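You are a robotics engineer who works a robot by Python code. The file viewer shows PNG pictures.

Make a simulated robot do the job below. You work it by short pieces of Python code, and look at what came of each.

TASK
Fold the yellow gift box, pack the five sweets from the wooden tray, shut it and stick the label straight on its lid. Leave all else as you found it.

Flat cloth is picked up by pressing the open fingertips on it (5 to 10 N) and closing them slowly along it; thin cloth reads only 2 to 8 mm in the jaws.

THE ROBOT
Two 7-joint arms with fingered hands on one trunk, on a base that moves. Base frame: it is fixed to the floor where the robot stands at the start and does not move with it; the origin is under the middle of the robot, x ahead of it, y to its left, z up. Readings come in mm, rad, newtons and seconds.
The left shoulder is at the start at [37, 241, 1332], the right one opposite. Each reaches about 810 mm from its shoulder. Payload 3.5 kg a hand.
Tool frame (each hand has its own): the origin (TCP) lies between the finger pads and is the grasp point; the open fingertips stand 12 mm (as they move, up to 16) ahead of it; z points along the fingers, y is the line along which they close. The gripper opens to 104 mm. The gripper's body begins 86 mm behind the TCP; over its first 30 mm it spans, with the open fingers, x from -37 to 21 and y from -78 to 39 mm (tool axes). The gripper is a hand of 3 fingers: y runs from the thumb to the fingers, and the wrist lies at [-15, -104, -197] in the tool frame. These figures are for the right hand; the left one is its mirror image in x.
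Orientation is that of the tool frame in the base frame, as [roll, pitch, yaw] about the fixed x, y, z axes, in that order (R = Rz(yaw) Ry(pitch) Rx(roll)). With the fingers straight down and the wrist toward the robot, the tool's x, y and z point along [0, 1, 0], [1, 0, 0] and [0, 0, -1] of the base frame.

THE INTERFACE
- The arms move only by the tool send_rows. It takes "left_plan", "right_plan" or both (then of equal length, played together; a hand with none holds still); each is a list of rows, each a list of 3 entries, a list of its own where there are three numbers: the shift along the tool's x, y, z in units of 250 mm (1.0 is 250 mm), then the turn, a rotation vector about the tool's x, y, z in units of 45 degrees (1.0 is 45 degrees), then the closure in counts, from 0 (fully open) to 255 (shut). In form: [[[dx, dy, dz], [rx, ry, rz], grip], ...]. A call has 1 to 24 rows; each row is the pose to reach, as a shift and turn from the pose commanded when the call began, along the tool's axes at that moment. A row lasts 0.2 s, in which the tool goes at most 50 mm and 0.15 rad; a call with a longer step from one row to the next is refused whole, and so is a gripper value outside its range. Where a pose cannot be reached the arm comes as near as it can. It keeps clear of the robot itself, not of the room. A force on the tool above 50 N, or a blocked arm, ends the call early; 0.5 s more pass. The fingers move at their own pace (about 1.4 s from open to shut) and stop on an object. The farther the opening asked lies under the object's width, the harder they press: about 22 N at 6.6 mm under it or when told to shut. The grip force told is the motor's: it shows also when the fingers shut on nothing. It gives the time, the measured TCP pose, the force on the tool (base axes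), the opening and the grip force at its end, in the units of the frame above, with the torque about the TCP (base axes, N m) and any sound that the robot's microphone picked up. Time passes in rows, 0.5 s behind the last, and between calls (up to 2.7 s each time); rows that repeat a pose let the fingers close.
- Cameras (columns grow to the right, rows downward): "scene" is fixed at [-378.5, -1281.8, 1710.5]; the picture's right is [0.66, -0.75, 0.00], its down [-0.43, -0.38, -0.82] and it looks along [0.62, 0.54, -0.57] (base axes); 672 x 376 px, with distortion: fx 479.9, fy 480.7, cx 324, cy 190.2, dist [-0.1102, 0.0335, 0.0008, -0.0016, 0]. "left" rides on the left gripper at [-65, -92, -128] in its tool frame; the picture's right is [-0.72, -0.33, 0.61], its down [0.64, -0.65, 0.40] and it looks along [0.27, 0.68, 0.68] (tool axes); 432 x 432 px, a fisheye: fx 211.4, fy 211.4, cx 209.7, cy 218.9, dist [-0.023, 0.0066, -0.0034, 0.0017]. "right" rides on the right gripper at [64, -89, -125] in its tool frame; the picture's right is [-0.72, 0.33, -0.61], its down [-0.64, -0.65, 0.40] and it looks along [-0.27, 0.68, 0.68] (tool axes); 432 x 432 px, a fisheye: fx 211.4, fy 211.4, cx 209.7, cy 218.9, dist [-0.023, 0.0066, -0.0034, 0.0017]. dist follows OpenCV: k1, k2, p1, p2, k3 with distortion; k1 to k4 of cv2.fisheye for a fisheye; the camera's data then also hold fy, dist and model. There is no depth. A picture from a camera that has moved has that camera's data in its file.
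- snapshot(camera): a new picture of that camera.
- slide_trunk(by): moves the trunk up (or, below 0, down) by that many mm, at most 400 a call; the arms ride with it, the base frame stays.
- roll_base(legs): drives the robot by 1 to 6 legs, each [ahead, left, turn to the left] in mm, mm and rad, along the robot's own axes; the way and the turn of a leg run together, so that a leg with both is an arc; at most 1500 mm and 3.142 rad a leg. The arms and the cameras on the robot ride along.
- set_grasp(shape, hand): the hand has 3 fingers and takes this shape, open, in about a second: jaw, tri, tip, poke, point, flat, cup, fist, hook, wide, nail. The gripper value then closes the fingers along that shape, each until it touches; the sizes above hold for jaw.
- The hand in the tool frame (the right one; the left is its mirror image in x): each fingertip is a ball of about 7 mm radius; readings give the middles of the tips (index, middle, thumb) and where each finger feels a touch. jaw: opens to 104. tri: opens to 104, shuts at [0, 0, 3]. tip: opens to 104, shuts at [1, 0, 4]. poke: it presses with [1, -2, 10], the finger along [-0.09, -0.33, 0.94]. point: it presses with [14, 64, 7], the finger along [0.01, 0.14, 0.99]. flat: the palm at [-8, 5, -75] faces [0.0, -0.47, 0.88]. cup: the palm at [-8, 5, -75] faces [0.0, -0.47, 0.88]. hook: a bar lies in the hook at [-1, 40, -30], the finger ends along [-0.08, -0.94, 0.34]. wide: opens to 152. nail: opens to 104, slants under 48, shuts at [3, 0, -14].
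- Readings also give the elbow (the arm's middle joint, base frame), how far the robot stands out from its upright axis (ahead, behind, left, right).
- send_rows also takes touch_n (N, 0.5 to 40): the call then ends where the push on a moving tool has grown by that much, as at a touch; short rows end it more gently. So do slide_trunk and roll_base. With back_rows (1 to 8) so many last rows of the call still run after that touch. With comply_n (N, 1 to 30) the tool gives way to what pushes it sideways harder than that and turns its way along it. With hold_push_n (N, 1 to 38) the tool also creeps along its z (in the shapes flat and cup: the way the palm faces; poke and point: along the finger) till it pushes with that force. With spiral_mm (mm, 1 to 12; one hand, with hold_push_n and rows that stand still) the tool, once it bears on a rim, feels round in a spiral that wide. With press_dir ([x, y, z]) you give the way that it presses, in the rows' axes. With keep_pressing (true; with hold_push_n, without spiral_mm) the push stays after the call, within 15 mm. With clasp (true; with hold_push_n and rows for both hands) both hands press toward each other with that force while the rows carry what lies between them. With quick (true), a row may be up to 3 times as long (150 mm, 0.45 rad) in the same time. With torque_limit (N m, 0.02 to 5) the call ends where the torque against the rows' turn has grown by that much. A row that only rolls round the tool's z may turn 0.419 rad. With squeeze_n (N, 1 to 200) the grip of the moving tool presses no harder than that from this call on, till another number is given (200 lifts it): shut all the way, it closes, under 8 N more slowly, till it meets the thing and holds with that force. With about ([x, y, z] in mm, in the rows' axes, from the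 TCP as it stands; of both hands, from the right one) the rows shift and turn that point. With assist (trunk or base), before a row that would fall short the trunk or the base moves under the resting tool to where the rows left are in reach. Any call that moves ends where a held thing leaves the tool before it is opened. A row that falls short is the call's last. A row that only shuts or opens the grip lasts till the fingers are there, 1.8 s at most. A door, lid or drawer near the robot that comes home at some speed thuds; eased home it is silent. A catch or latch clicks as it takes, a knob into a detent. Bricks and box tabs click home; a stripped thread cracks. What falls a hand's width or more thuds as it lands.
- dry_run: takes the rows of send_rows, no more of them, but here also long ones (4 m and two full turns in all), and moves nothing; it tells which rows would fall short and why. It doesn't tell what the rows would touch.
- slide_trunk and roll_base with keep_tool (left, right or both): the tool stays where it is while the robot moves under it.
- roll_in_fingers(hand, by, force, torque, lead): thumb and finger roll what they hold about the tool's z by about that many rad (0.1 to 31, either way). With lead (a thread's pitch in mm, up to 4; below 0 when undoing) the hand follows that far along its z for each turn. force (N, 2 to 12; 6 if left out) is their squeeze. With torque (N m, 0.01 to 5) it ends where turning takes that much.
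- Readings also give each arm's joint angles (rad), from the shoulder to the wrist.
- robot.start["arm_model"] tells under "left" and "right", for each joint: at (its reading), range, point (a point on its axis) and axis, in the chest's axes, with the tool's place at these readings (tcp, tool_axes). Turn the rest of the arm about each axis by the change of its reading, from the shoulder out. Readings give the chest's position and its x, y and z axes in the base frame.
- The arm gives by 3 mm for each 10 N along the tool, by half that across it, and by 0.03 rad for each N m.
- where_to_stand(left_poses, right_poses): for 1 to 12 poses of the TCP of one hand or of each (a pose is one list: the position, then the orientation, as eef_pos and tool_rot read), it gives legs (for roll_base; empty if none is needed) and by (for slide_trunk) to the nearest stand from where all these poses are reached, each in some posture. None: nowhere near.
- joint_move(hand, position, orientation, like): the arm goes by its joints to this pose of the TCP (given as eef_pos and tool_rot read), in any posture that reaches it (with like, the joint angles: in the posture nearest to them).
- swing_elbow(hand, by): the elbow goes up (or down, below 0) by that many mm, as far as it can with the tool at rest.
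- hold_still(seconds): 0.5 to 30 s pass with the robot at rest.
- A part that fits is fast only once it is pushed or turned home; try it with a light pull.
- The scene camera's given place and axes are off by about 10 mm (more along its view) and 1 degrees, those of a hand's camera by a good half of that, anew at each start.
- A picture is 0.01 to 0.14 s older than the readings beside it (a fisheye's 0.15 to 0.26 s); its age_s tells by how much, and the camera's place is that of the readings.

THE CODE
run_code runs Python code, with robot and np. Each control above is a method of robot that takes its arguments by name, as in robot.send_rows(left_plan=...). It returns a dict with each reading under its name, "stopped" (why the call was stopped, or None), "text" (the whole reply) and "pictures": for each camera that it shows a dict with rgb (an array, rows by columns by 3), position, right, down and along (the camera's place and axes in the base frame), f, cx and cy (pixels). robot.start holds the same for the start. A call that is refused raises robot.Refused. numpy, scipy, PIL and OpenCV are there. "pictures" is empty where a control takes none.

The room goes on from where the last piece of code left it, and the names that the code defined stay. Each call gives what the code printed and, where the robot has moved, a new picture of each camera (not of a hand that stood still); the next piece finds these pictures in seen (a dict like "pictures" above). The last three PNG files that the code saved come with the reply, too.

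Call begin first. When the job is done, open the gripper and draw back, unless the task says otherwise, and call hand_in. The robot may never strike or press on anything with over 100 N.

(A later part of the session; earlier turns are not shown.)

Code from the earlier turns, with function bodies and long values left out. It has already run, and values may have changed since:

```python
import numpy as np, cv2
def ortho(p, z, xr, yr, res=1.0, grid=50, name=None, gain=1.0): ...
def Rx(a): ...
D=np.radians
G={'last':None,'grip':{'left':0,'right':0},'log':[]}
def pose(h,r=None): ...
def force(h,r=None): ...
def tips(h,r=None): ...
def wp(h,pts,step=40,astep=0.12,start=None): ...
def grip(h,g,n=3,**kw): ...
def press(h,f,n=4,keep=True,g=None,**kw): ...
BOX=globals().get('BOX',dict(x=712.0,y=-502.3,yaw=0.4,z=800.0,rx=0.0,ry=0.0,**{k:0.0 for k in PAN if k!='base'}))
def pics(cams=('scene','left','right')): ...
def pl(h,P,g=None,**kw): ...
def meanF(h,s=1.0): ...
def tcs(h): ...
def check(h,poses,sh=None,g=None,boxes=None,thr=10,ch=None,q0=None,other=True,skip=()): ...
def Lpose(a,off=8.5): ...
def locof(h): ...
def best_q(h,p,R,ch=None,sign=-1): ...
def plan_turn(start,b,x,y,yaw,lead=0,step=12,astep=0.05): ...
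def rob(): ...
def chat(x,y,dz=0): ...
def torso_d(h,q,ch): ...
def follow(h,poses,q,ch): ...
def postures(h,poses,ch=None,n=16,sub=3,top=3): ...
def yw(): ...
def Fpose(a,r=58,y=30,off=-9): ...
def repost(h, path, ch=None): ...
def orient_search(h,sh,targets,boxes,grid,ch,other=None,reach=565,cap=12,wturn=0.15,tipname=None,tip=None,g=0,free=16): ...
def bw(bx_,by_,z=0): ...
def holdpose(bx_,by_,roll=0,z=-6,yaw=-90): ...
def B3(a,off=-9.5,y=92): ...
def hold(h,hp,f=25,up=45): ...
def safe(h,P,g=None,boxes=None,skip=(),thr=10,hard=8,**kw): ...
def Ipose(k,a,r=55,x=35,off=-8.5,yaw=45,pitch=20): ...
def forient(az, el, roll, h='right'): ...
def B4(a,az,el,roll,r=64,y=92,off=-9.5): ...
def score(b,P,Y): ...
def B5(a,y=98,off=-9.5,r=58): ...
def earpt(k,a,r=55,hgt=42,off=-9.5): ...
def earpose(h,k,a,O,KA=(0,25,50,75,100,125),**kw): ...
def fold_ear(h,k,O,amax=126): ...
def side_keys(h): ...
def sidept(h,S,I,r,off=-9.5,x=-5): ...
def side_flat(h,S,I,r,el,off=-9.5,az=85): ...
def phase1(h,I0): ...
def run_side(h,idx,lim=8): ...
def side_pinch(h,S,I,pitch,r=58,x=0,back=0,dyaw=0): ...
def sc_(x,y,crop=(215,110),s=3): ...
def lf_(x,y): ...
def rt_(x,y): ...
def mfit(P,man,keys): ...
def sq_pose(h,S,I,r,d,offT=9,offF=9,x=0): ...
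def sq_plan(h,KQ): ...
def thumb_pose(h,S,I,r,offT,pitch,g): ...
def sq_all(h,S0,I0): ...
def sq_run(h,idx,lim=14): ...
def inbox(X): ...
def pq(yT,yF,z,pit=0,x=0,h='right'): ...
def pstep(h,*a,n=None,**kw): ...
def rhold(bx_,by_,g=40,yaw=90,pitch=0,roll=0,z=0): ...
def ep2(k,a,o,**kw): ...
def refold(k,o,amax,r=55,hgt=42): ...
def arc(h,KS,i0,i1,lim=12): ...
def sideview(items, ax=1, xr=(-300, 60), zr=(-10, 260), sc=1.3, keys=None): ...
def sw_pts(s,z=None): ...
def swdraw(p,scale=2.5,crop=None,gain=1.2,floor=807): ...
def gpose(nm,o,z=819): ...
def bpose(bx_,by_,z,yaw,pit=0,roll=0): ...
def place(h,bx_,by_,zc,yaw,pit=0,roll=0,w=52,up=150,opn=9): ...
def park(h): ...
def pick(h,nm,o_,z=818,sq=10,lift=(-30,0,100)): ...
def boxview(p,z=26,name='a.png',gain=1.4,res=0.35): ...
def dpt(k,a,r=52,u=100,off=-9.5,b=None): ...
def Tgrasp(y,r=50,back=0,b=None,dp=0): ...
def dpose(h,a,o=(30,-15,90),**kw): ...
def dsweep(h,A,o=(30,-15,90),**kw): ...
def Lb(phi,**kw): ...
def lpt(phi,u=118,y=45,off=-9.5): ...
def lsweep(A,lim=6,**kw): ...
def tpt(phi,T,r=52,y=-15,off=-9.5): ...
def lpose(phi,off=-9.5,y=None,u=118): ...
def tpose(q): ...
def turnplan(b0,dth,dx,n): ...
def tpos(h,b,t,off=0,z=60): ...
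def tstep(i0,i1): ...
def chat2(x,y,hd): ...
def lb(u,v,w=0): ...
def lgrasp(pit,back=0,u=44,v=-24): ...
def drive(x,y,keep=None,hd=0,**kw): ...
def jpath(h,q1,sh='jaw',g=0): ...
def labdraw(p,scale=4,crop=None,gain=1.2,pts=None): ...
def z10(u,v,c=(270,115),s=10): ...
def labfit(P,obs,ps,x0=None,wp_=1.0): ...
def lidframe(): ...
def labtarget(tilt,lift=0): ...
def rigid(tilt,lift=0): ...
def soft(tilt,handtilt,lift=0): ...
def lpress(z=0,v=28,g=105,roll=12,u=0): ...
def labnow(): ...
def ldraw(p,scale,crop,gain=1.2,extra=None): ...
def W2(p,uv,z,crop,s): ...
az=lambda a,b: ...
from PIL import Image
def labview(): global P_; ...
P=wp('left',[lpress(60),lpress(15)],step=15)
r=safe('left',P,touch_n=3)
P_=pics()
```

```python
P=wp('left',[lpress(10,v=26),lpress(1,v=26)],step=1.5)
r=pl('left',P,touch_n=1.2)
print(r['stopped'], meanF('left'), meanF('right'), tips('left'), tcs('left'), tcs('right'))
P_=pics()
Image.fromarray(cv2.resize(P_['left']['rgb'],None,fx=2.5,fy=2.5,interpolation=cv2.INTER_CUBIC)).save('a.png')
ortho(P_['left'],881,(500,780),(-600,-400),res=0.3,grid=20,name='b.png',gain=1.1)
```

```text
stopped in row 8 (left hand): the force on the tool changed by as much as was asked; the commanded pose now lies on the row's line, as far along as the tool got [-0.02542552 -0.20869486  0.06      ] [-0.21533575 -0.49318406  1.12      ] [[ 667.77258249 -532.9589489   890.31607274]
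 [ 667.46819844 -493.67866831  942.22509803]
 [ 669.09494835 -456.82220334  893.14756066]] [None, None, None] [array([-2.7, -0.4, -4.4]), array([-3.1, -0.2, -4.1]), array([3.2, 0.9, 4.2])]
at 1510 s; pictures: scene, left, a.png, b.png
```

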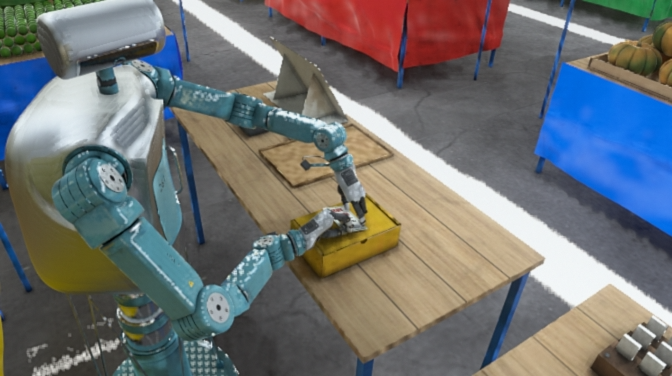

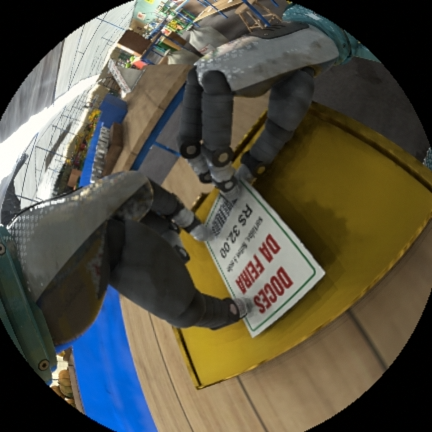

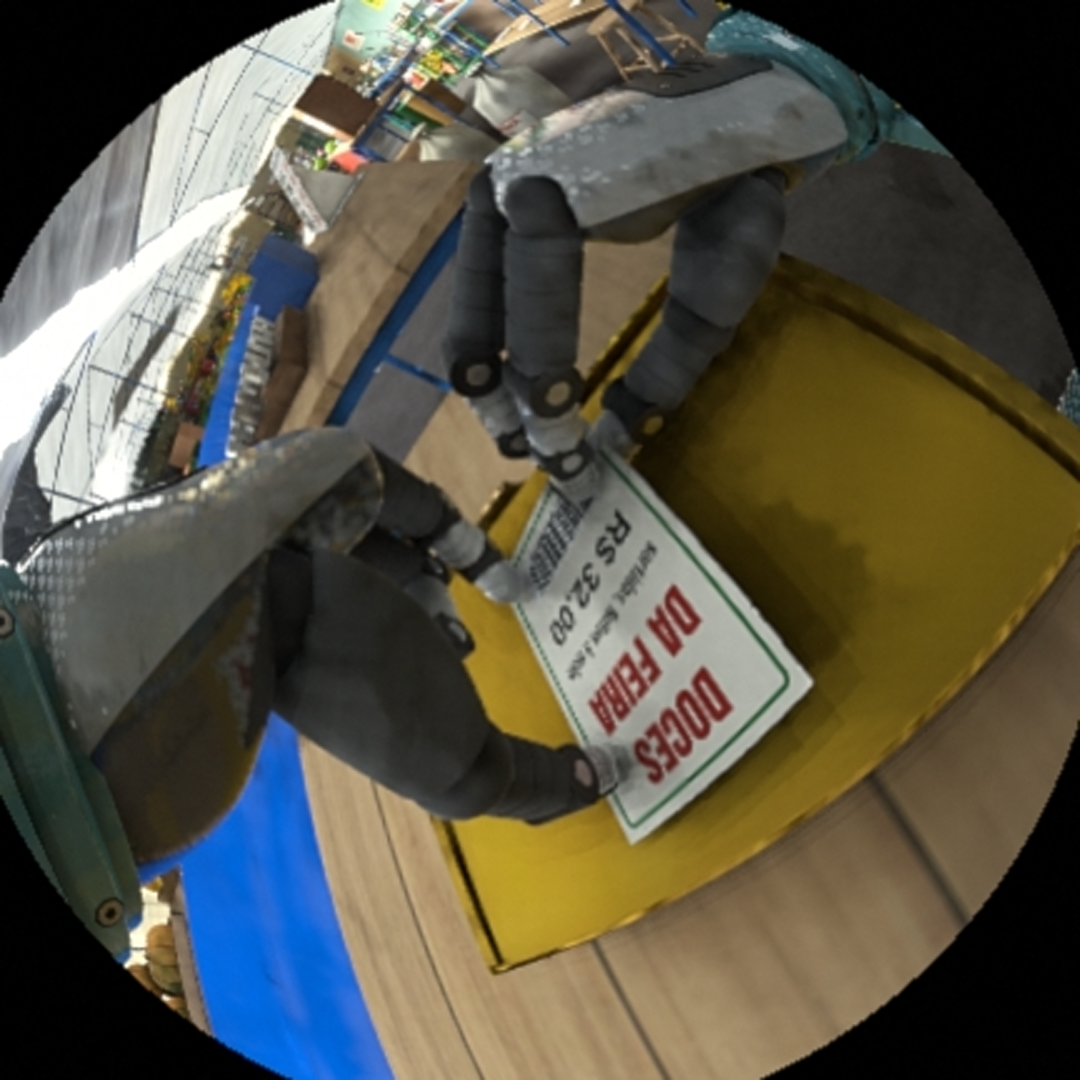

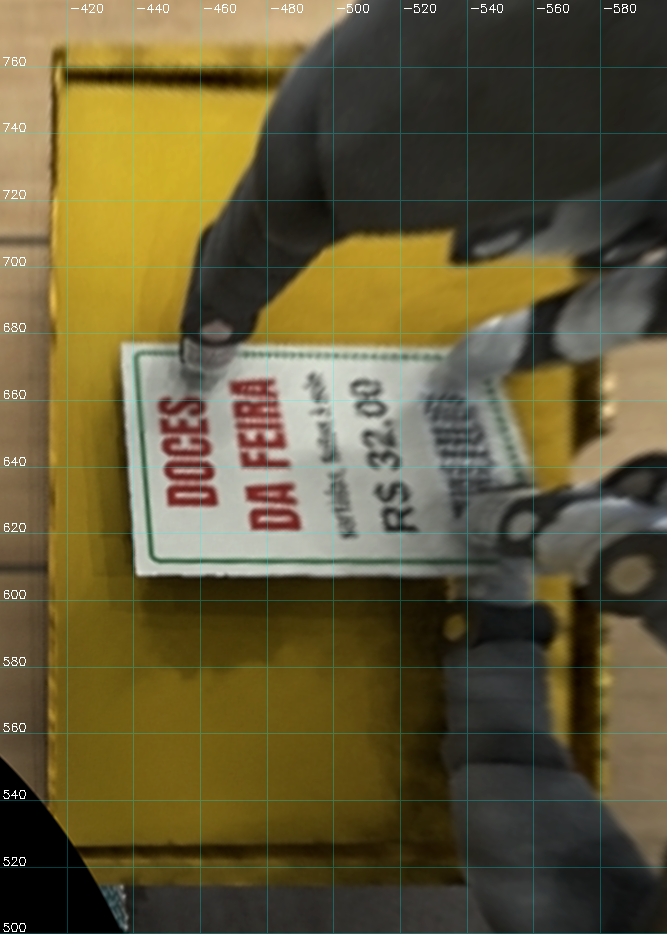

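```python
p,R=pose('left')
pd=(R.T@np.array([0,0,-1.])).round(3).tolist()
r=press('left',3.0,n=6,keep=True,press_dir=pd)
print(r['stopped'], meanF('left'), meanF('right'), tips('left'), tcs('left'), tcs('right'))
print(r['text'][:600])
P_=pics()
Image.fromarray(cv2.resize(P_['left']['rgb'],None,fx=2.5,fy=2.5,interpolation=cv2.INTER_CUBIC)).save('a.png')
ortho(P_['left'],881,(500,780),(-600,-400),res=0.3,grid=20,name='b.png',gain=1.1)
```

```text
None [0.38930921 0.5721349  3.74      ] [-0.37027382 -0.4709536   0.5       ] [[ 666.85136606 -534.73766527  889.01258294]
 [ 666.40104869 -494.11481129  941.20109651]
 [ 668.07299074 -457.69250478  891.80200544]] [array([-0.6, -2.9, -9. ]), None, None] [array([-0. ,  0.3, -5.7]), array([-2.7,  0.2, -4.2]), array([2.4, 0.6, 4.9])]
time: 1511.8
left_eef_pos: [476.1, -681.8, 894.0]
left_tool_rot: [-3.113, -0.207, -0.347]
left_contact_force: [0.3, 0.0, 3.7]
left_mean force: [0.01, 0.11, 2.51]
left_still pressing with: 3
left_ft_torque: [-0.08, 0.04, 0.0]
left_finger_gap: 62.1
left_grasp_force: 0.0
left_shape: tip
left_fingertips: [[-0.6, 38.0, 4.0], [8.8, -3.9, -46.3], [-0.7, -39.1, 3.1]]
left_touch: [[-3.0, 41.0, 12.3], -, -]
left_joint angles: [1.168, 0.335, -1.155, 1.194, 1.18, -0.958, -0.576]
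left_elbow: [429.9, -303.1, 1097.2]
right_eef_pos: [412.0, -702.2, 895.9]
right_tool_rot: [2.139, -0.002, 1.194]
right_contact_f
at 1514 s; pictures: scene, a.png, b.png
```

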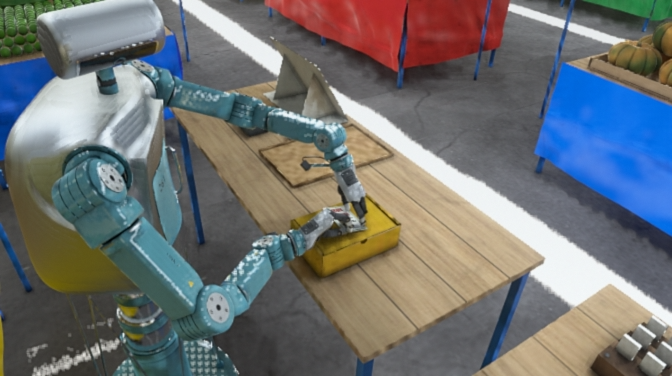

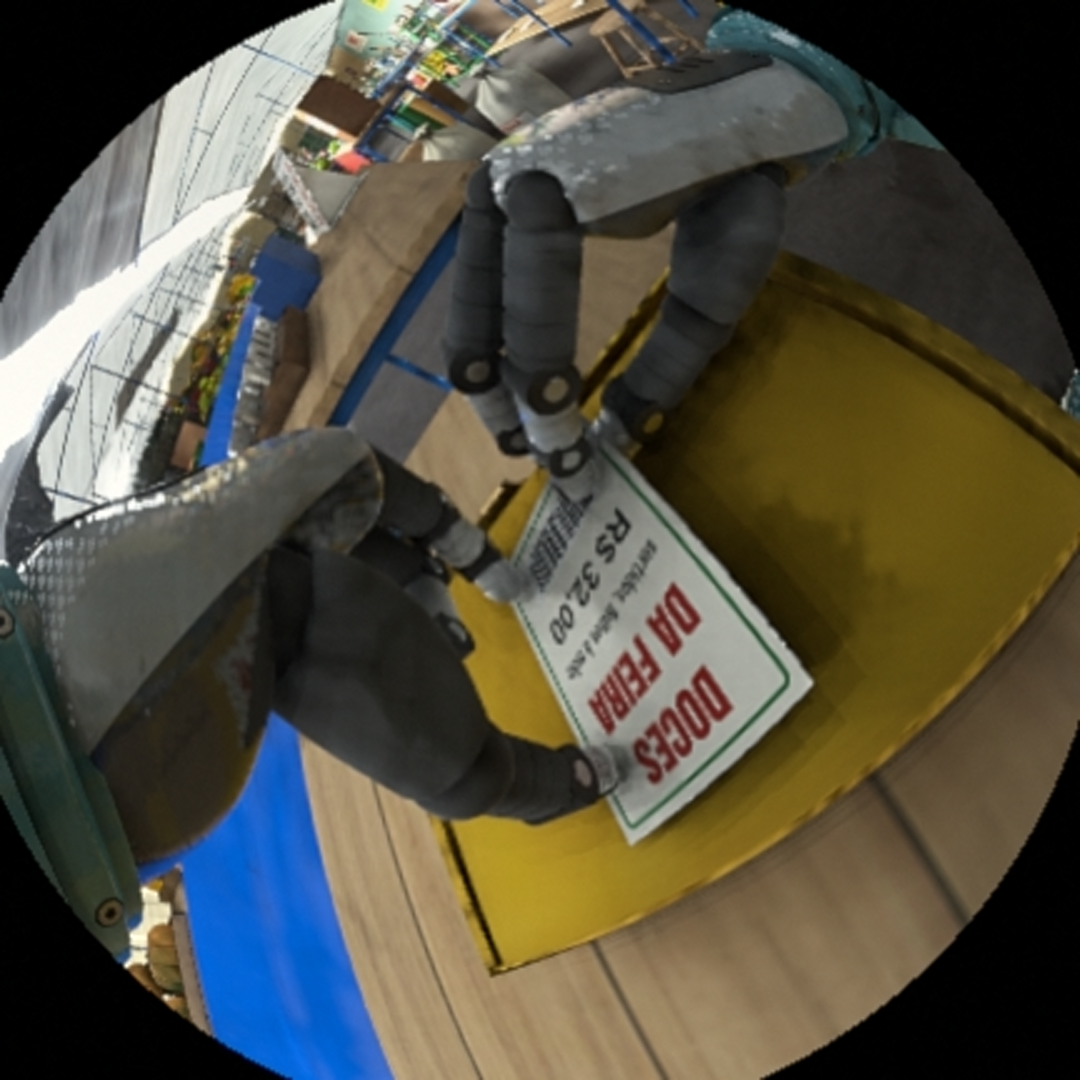

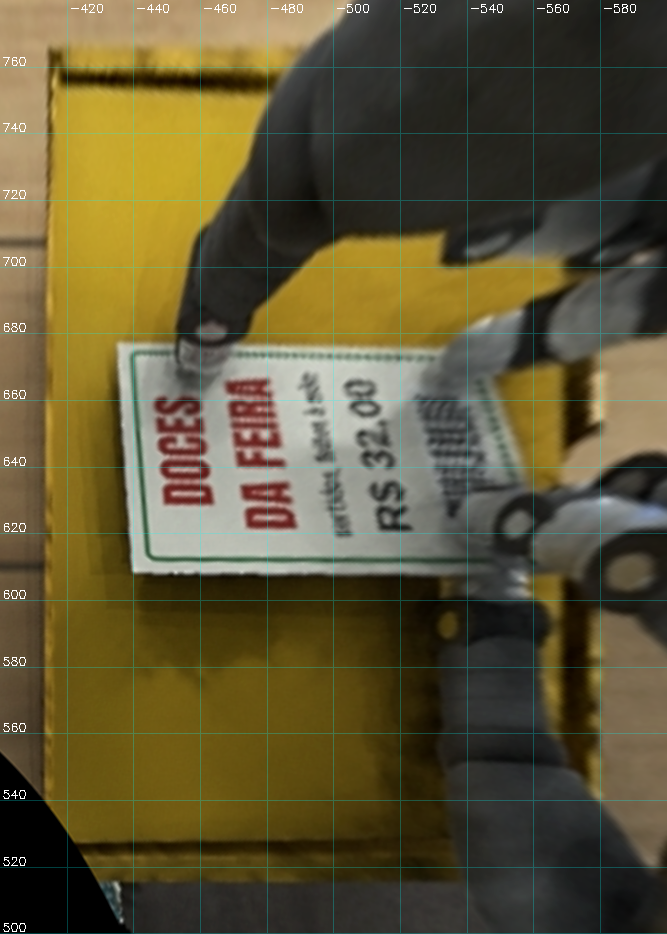

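```python
p,R=pose('left'); T=tips('left')
R2=Rx(D(-1.0))@R
tl=R.T@(T[0]-p)
p2=T[0]-R2@tl+np.array([0,0,-0.3])
r=pl('left',[(p2,R2),(p2,R2)])
pd=(R2.T@np.array([0,0,-1.])).round(3).tolist()
r=press('left',3.5,n=6,keep=True,press_dir=pd)
print(r['stopped'], meanF('left'), meanF('right'), tips('left'), tcs('left'), tcs('right'))
```

```text
None [ 0.67345121 -0.1869852   3.86      ] [-0.40828673 -0.57844788  0.21      ] [[ 667.01804357 -522.50290242  889.36077652]
 [ 666.01053158 -492.92864097  944.93305359]
 [ 668.22461016 -471.46025084  892.32082991]] [array([-1.3, -2.6, -8.2]), None, array([-1.2,  2.4, -9.7])] [array([-2.2,  0.3, -3.2]), array([-2.4,  0.2, -5. ]), array([2.3, 0.3, 4.6])]
at 1518 s; pictures: scene, left
```

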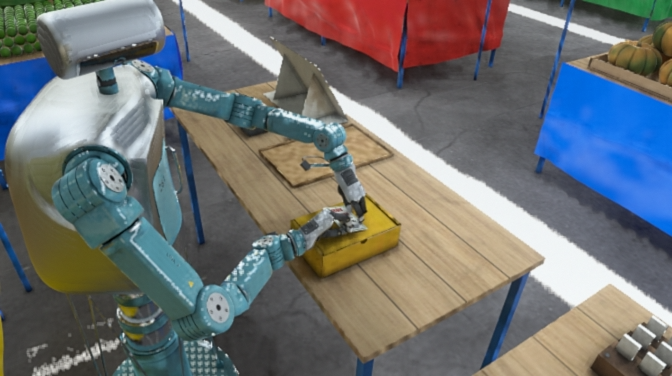

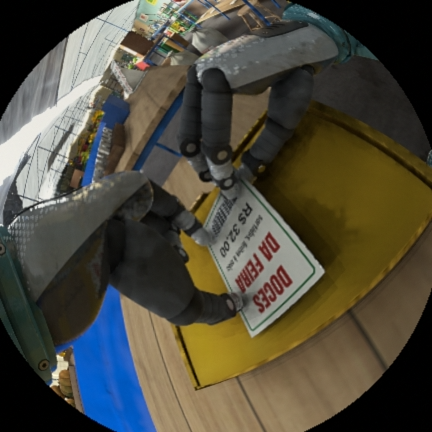

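```python
print(G['grip']); print(r['text'][:900])
r=robot.hold_still(seconds=0.5); print(r['text'][:900])
P_=pics()
Image.fromarray(cv2.resize(P_['left']['rgb'],None,fx=2.5,fy=2.5,interpolation=cv2.INTER_CUBIC)).save('a.png')
ortho(P_['left'],881,(500,780),(-600,-400),res=0.3,grid=20,name='b.png',gain=1.1)
```

```text
{'left': 105, 'right': 255}
time: 1516.0
left_eef_pos: [476.2, -681.7, 893.8]
left_tool_rot: [-3.119, -0.206, -0.345]
left_contact_force: [0.0, -0.3, 4.0]
left_mean force: [-0.03, -0.57, 3.74]
left_still pressing with: 3.5
left_ft_torque: [0.07, -0.01, 0.01]
left_finger_gap: 61.0
left_grasp_force: 0.0
left_shape: tip
left_fingertips: [[-0.6, 38.0, 4.0], [8.8, -3.9, -46.3], [-0.3, -39.0, 2.7]]
left_touch: [[-2.9, 41.3, 11.8], -, [-4.0, -43.5, 11.1]]
left_joint angles: [1.164, 0.339, -1.152, 1.196, 1.183, -0.953, -0.579]
left_elbow: [430.0, -305.3, 1101.1]
right_eef_pos: [412.0, -702.3, 895.9]
right_tool_rot: [2.139, -0.002, 1.194]
right_contact_force: [-0.6, -0.6, 0.3]
right_mean force: [-0.45, -0.09, 0.07]
right_ft_torque: [0.01, -0.03, 0.02]
right_finger_gap: 0.1
right_grasp_force: 11.8
right_shape: jaw
right_fingertips: [[6.4, 4.8, 4.4], [-10.7, 6.2, 4.7], [-0.5, -5.9, 1.3]]
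right_touch: [[5.5, 1.0, 4.9], [-10.8,
time: 1518.5
left_eef_pos: [476.5, -682.0, 893.6]
left_tool_rot: [-3.124, -0.208, -0.343]
left_contact_force: [1.1, -0.9, 3.6]
left_mean force: [0.72, -1.0, 3.56]
left_still pressing with: 3.5
left_ft_torque: [0.02, -0.03, 0.03]
left_finger_gap: 49.7
left_grasp_force: 1.1
left_shape: tip
left_fingertips: [[0.1, 32.7, 4.0], [9.0, -4.1, -54.4], [1.0, -33.5, 3.6]]
left_touch: [[-2.9, 35.8, 12.0], -, [-3.3, -37.5, 11.7]]
left_joint angles: [1.162, 0.34, -1.15, 1.196, 1.183, -0.949, -0.581]
left_elbow: [428.4, -305.2, 1099.2]
right_eef_pos: [412.0, -702.2, 896.0]
right_tool_rot: [2.139, -0.002, 1.194]
right_contact_force: [-1.0, 0.3, 0.2]
right_mean force: [-0.87, 0.01, 0.12]
right_ft_torque: [-0.05, -0.06, 0.02]
right_finger_gap: 0.1
right_grasp_force: 11.8
right_shape: jaw
right_fingertips: [[6.4, 4.8, 4.4], [-10.7, 6.2, 4.7], [-0.5, -5.9, 1.3]]
right_touch: [[6.4, 2.0, 4.6], [-11.1, 0.6, 5
at 1519 s; pictures: scene, left, a.png, b.png
```

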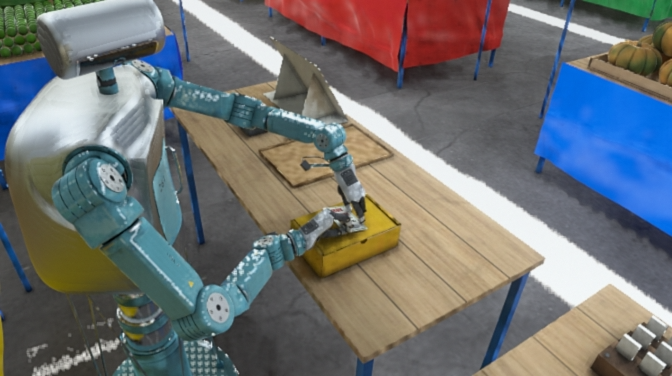

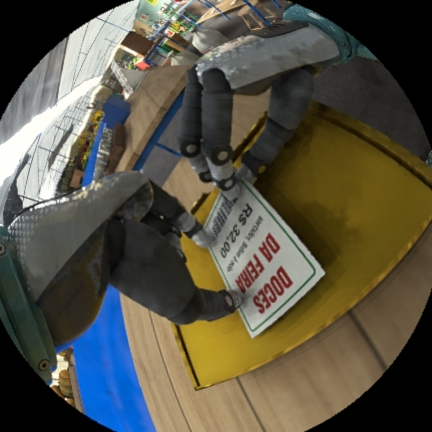

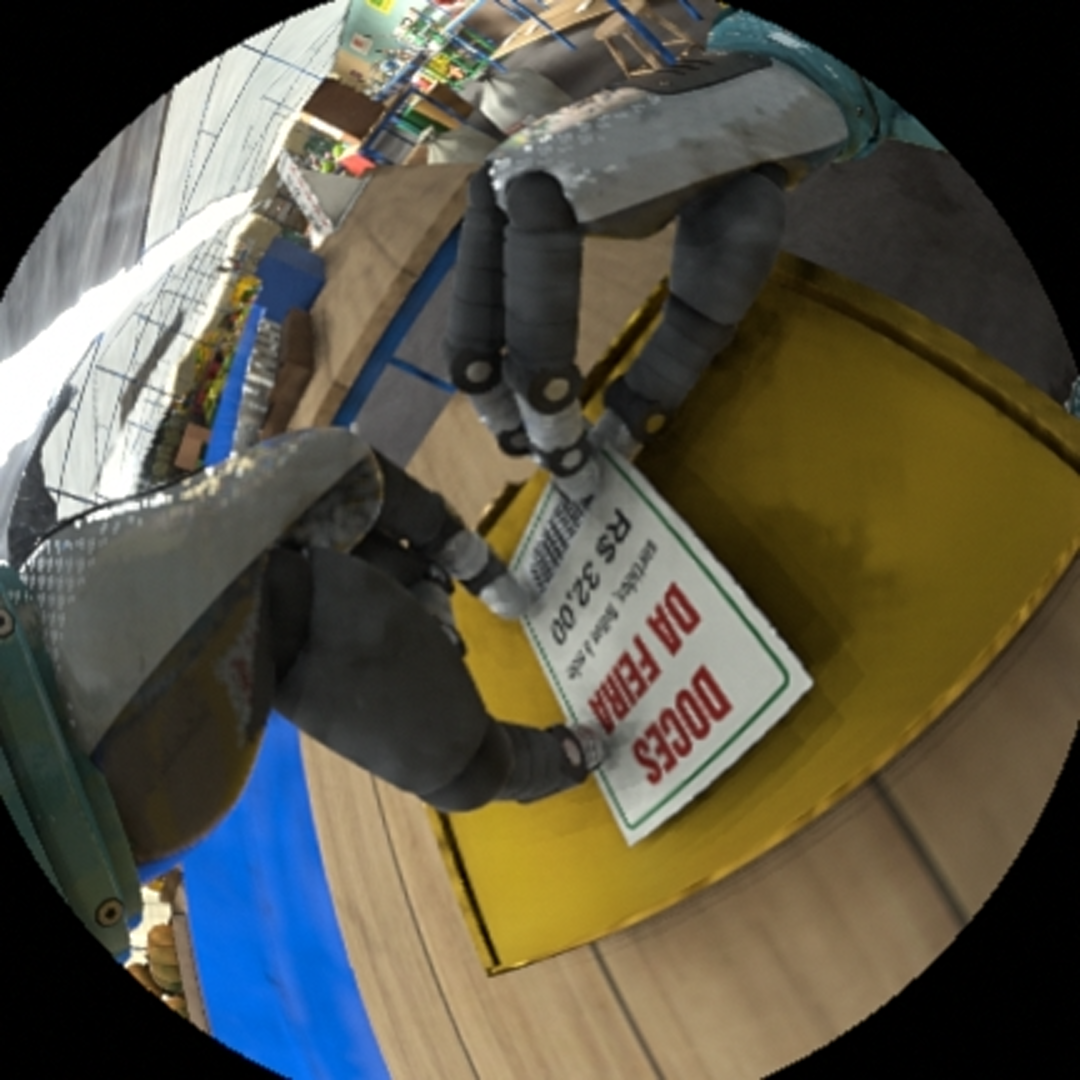

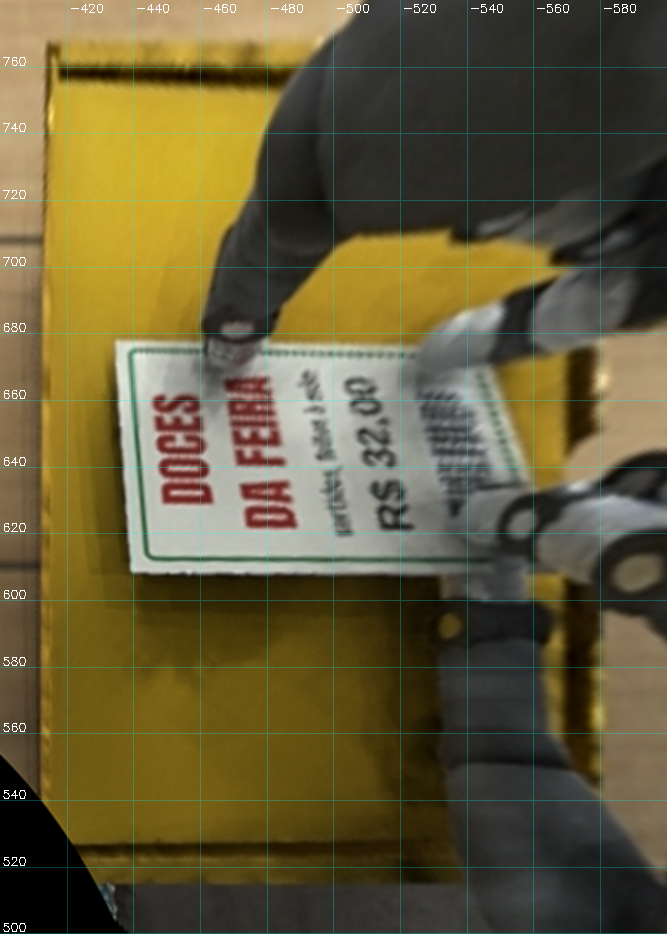

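```python
p,R=pose('right')
p1=p+np.array([0.5,0,2.5])
r=pl('right',[(p+np.array([0.2,0,1.0]),R),(p1,R),(p1,R),(p1,R)],g=232)
print(r['stopped'], r['right_finger_gap'], tips('right'), tcs('right'), force('right'), force('left'), r['left_finger_gap'])
P_=pics(('left',))
Image.fromarray(cv2.resize(P_['left']['rgb'],None,fx=2.5,fy=2.5,interpolation=cv2.INTER_CUBIC)).save('a.png')
```

```text
None 10.9 [[ 621.24522988 -529.2028267   903.37855696]
 [ 621.05643183 -545.1203161   904.9238357 ]
 [ 607.92960879 -534.04410946  886.18099271]] [None, None, array([2. , 0.2, 7.2])] [-0.34779261  0.09508049 -0.6       ] [ 0.63206963 -0.63284119  2.7       ] 56.8
at 1520 s; pictures: scene, right, left, a.png
```

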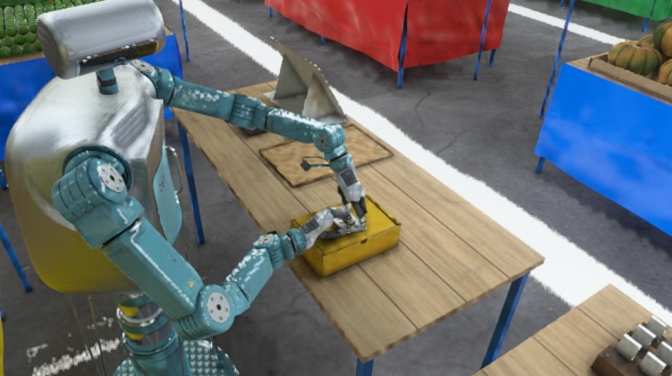

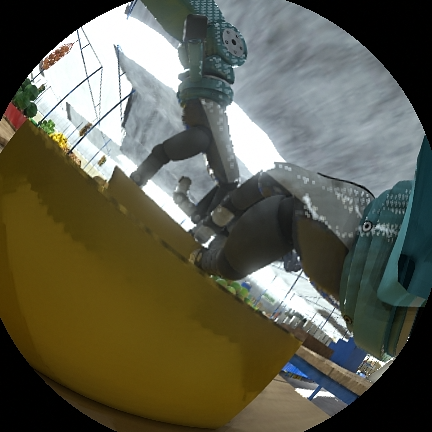

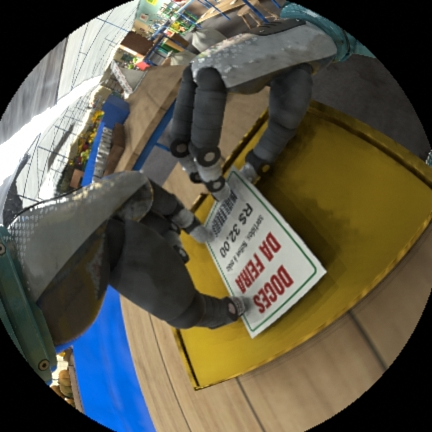

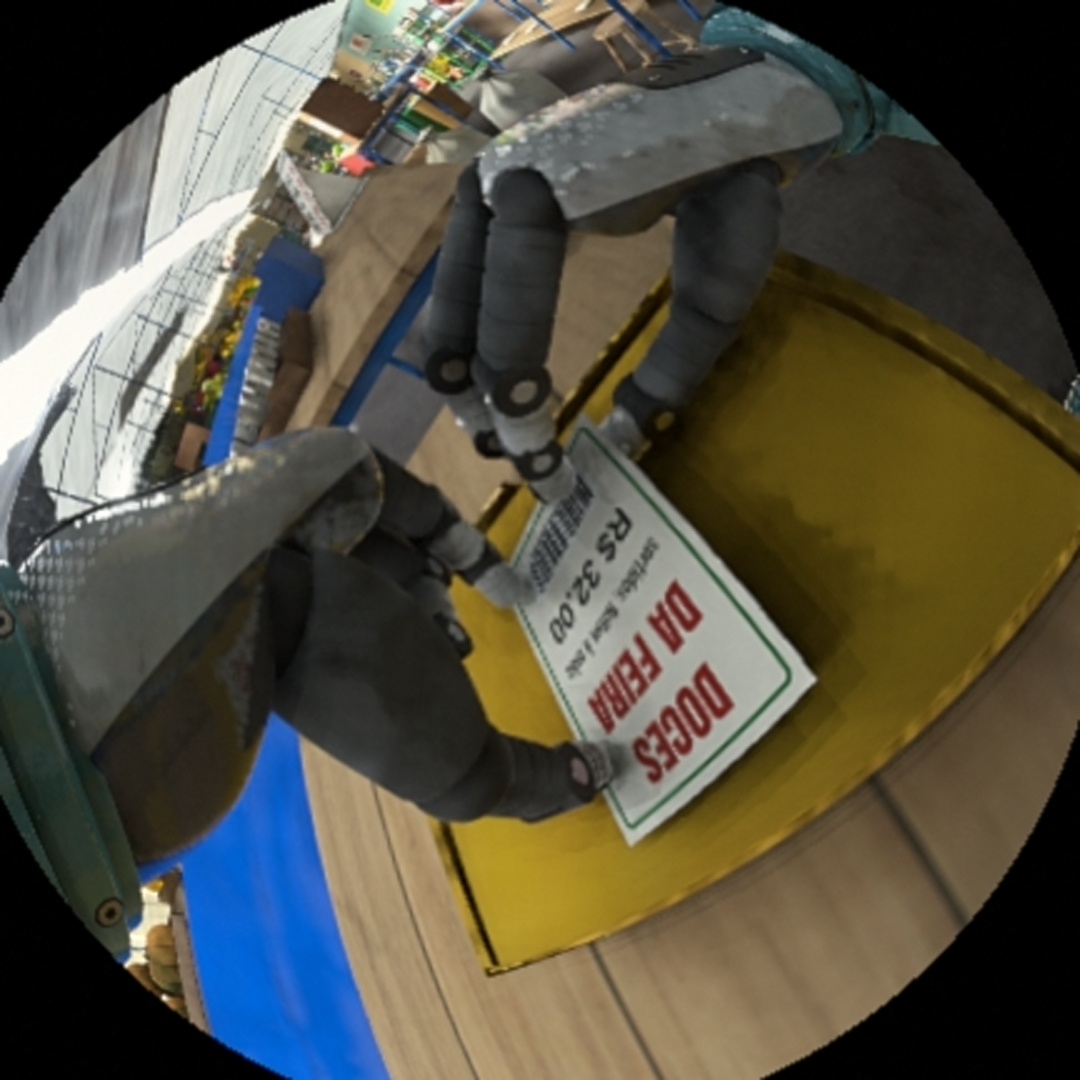

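```python
p,R=pose('right')
P=wp('right',[(p+np.array([-20,0,0.5]),R)],step=2)+wp('right',[(p+np.array([-45,-5,12]),R)],step=6,start=(p+np.array([-20,0,0.5]),R))
r=pl('right',P)
print(r['stopped'], r['right_finger_gap'], tips('right'), tcs('right'), force('right'), force('left'), r['left_finger_gap'], tips('left'))
print([l for l in r['text'].split('\n') if 'sound' in l or 'press' in l])
P_=pics(('left',))
Image.fromarray(cv2.resize(P_['left']['rgb'],None,fx=2.5,fy=2.5,interpolation=cv2.INTER_CUBIC)).save('a.png')
ortho(P_['left'],880,(500,780),(-600,-400),res=0.3,grid=20,name='b.png',gain=1.1)
```

```text
None 8.9 [[ 577.49047526 -535.00071942  915.54103701]
 [ 576.93964489 -551.29607129  915.99720944]
 [ 562.96137563 -540.17292344  896.85083718]] [None, None, None] [-0.5377607  -0.28427702  0.1       ] [ 0.09392315 -1.54957363  2.5       ] 60.3 [[ 667.49154152 -531.94503356  885.58716943]
 [ 667.36788179 -491.94664248  938.74141121]
 [ 669.44914384 -456.51174913  888.36158706]]
['left_still pressing with: 3.5']
at 1523 s; pictures: scene, right, left, a.png, b.png
```

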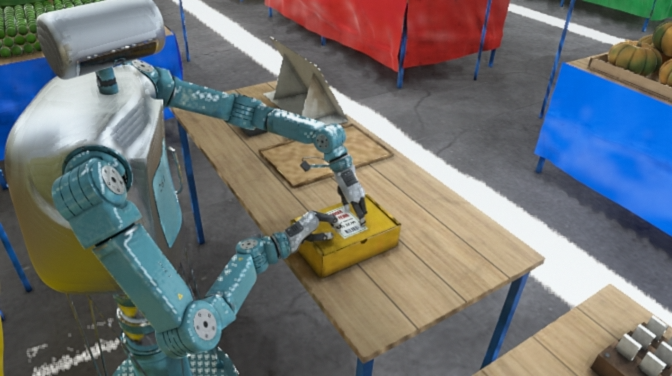

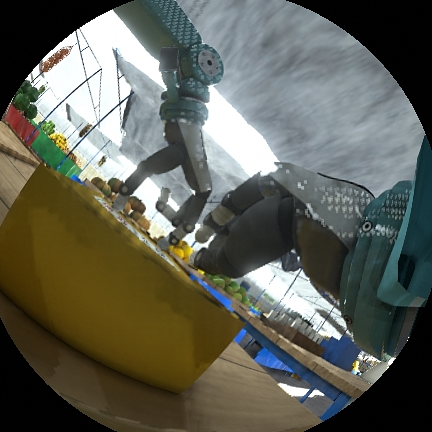

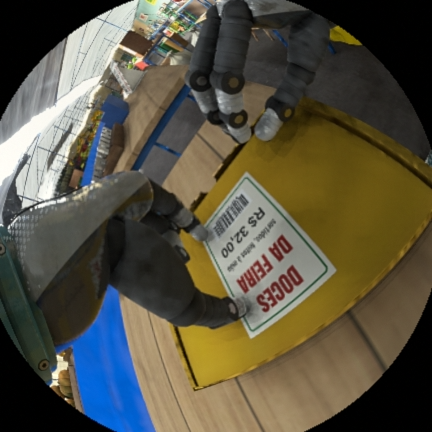

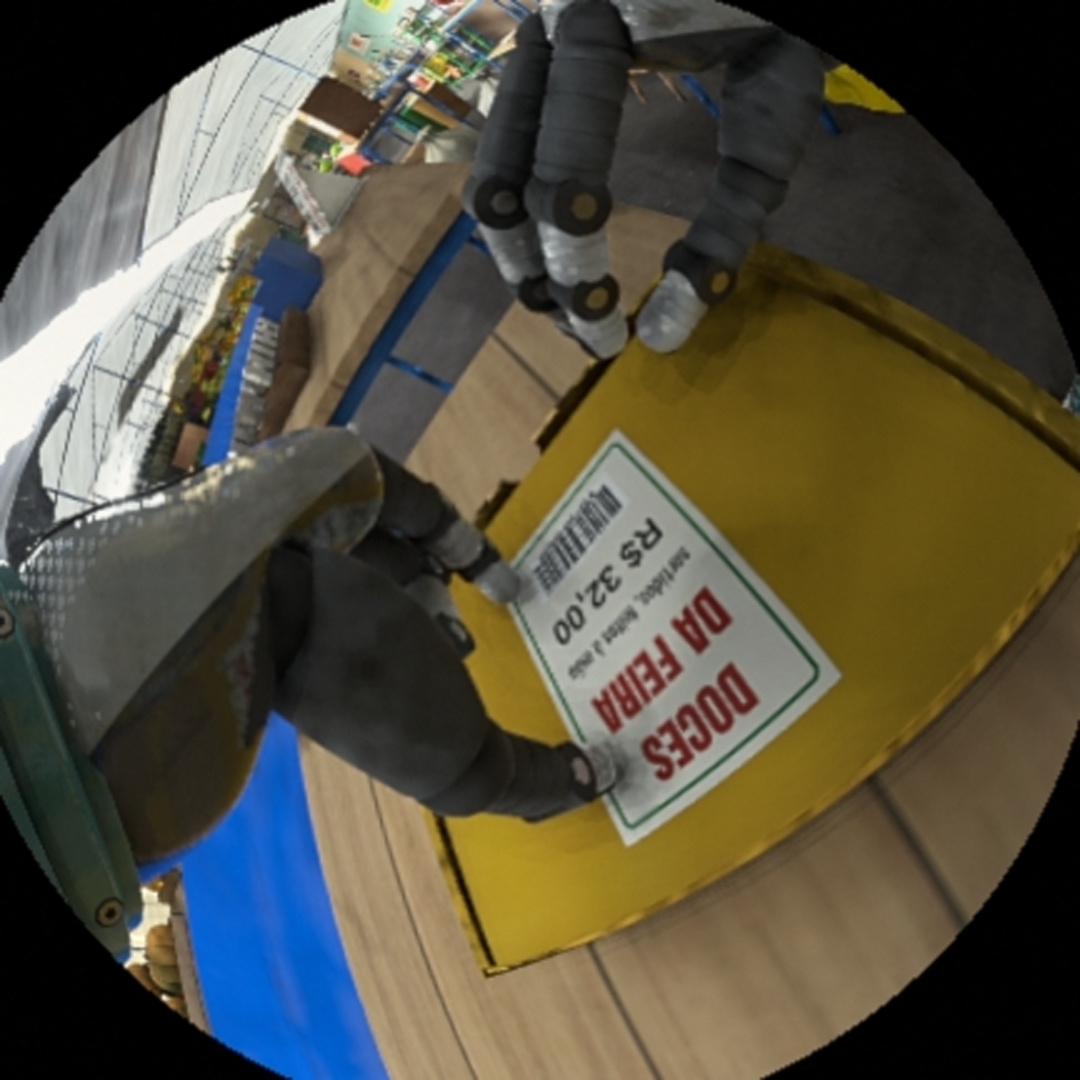

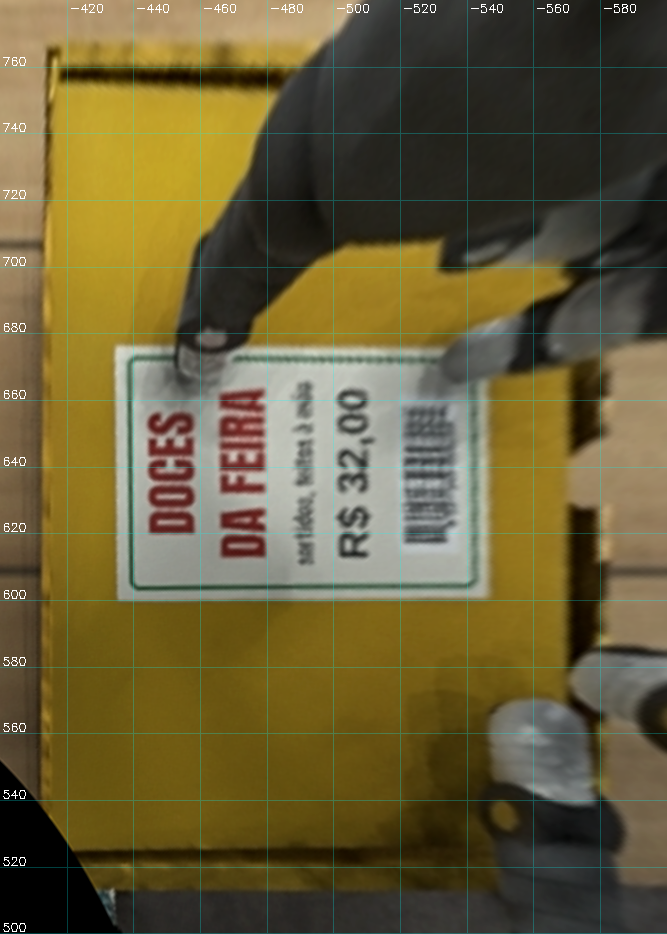

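```python
p,R=pose('left')
pd=(R.T@np.array([0,0,-1.])).round(3).tolist()
r=press('left',6,n=8,keep=False,press_dir=pd)
print(r['stopped'], force('left'), tips('left'), r['left_finger_gap'])
print([l for l in r['text'].split('\n') if 'sound' in l or 'press' in l])
p,R=pose('left')
r=pl('left',wp('left',[(p+np.array([0,0,10]),R)],step=4)+wp('left',[(p+np.array([0,0,40]),R)],step=15,start=(p+np.array([0,0,10]),R)))
p,R=pose('right')
r=safe('right',wp('right',[(p+np.array([-40,-50,70]),R)],step=20))
P_=pics(('left',))
Image.fromarray(cv2.resize(P_['left']['rgb'],None,fx=2.5,fy=2.5,interpolation=cv2.INTER_CUBIC)).save('a.png')
ortho(P_['left'],880,(500,780),(-600,-400),res=0.3,grid=20,name='b.png',gain=1.1)
```

```text
None [0.09527338 0.66402032 7.2       ] [[ 668.0006055  -532.64914618  885.02141921]
 [ 667.38375404 -491.75413343  938.54410063]
 [ 669.54770899 -456.21861795  888.23868901]] 61.5
[]
right n 5 ik worst 0.0mm 0.000 @1 q [ 0.56  0.7  -1.17  2.06 -0.98 -0.85  1.63] |
at 1528 s; pictures: scene, right, left, a.png, b.png
```

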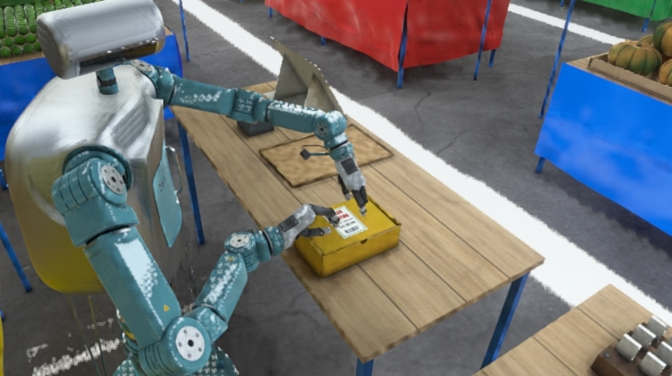

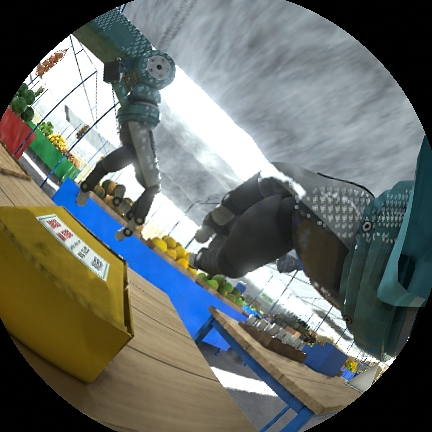

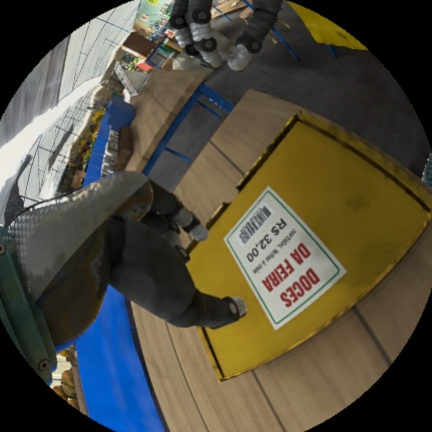

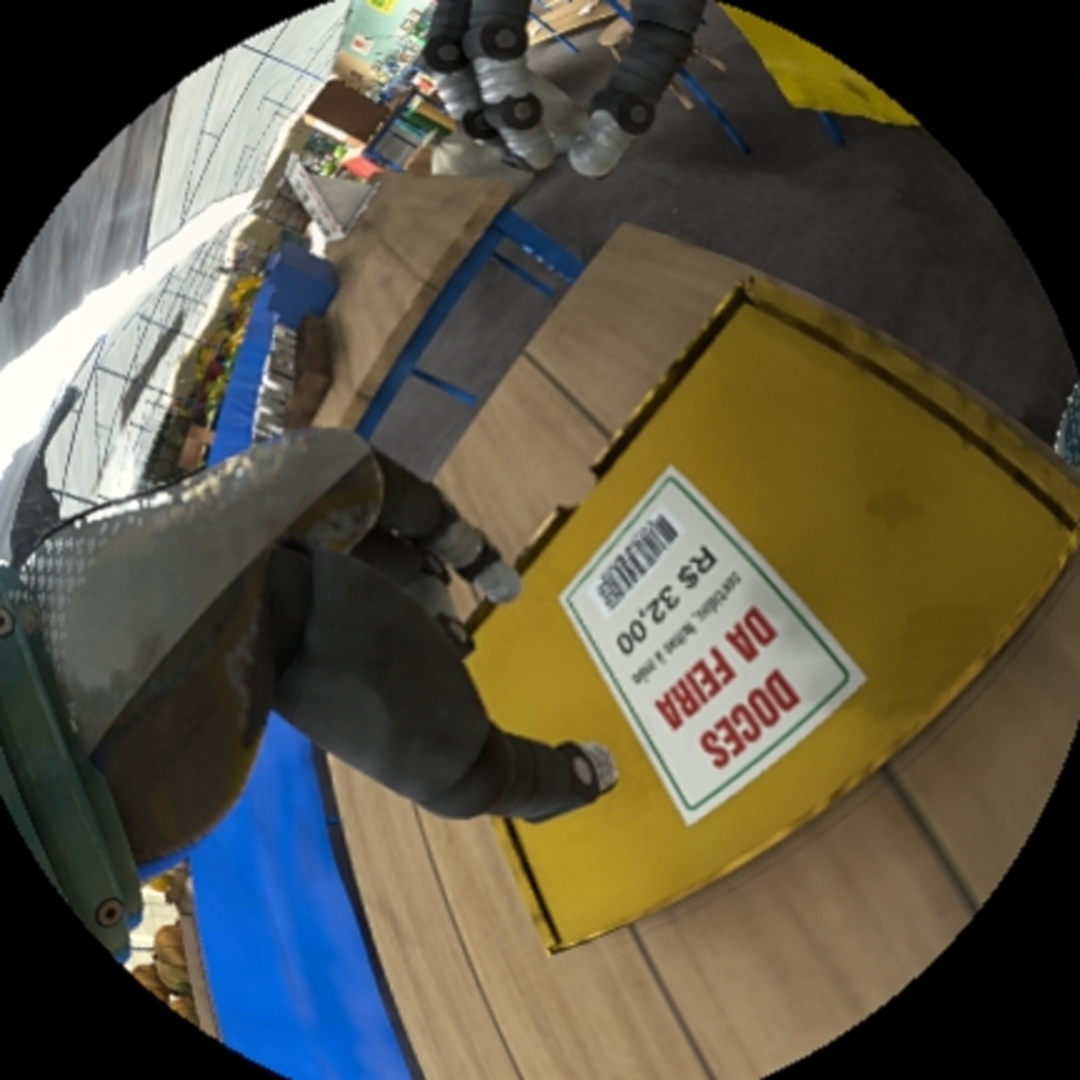

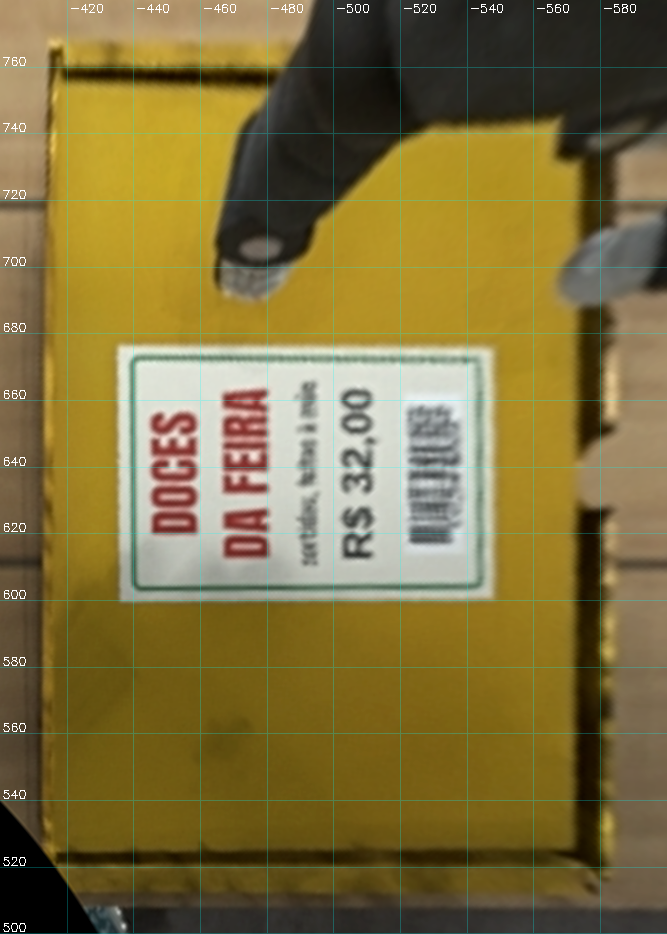

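```python
BOX['yaw']=-90.0; BOX['x']=638.3; BOX['y']=-495.5
r=grip('left',255,squeeze_n=6)
print(r['left_fingertips'])
def dab(u,v,f=7,n=8):
    r=safe('left',wp('left',[lpress(14,v=v,u=u)],step=15))
    r=pl('left',wp('left',[lpress(-3,v=v,u=u)],step=2.5),touch_n=2)
    z0=tips('left')[[0,2],2]
    p,R=pose('left'); pd=(R.T@np.array([0,0,-1.])).round(3).tolist()
    r=press('left',f,n=n,keep=False,press_dir=pd)
    print((u,v),r['stopped'],force('left').round(1),z0,tips('left')[[0,2]].round(1).tolist(),[l for l in r['text'].split('\n') if 'sound' in l])
    pl('left',wp('left',[lpress(14,v=v,u=u)],step=6))
dab(0,0,8,10)
P_=pics(('left',))
Image.fromarray(cv2.resize(P_['left']['rgb'],None,fx=2.5,fy=2.5,interpolation=cv2.INTER_CUBIC)).save('a.png')
```

```text
[[-1.8, 3.0, 3.8], [8.5, -3.6, -51.9], [-0.5, -6.6, 3.1]]
left n 3 ik worst 0.0mm 0.000 @1 q [ 1.15  0.39 -1.17  1.38  1.09 -1.   -0.4 ] | 
(0, 0) None [-0.9  0.3  8.2] [888.94662082 890.18502264] [[638.3, -496.1, 887.6], [640.5, -486.1, 888.8]] []
at 1538 s; pictures: scene, left, a.png
```

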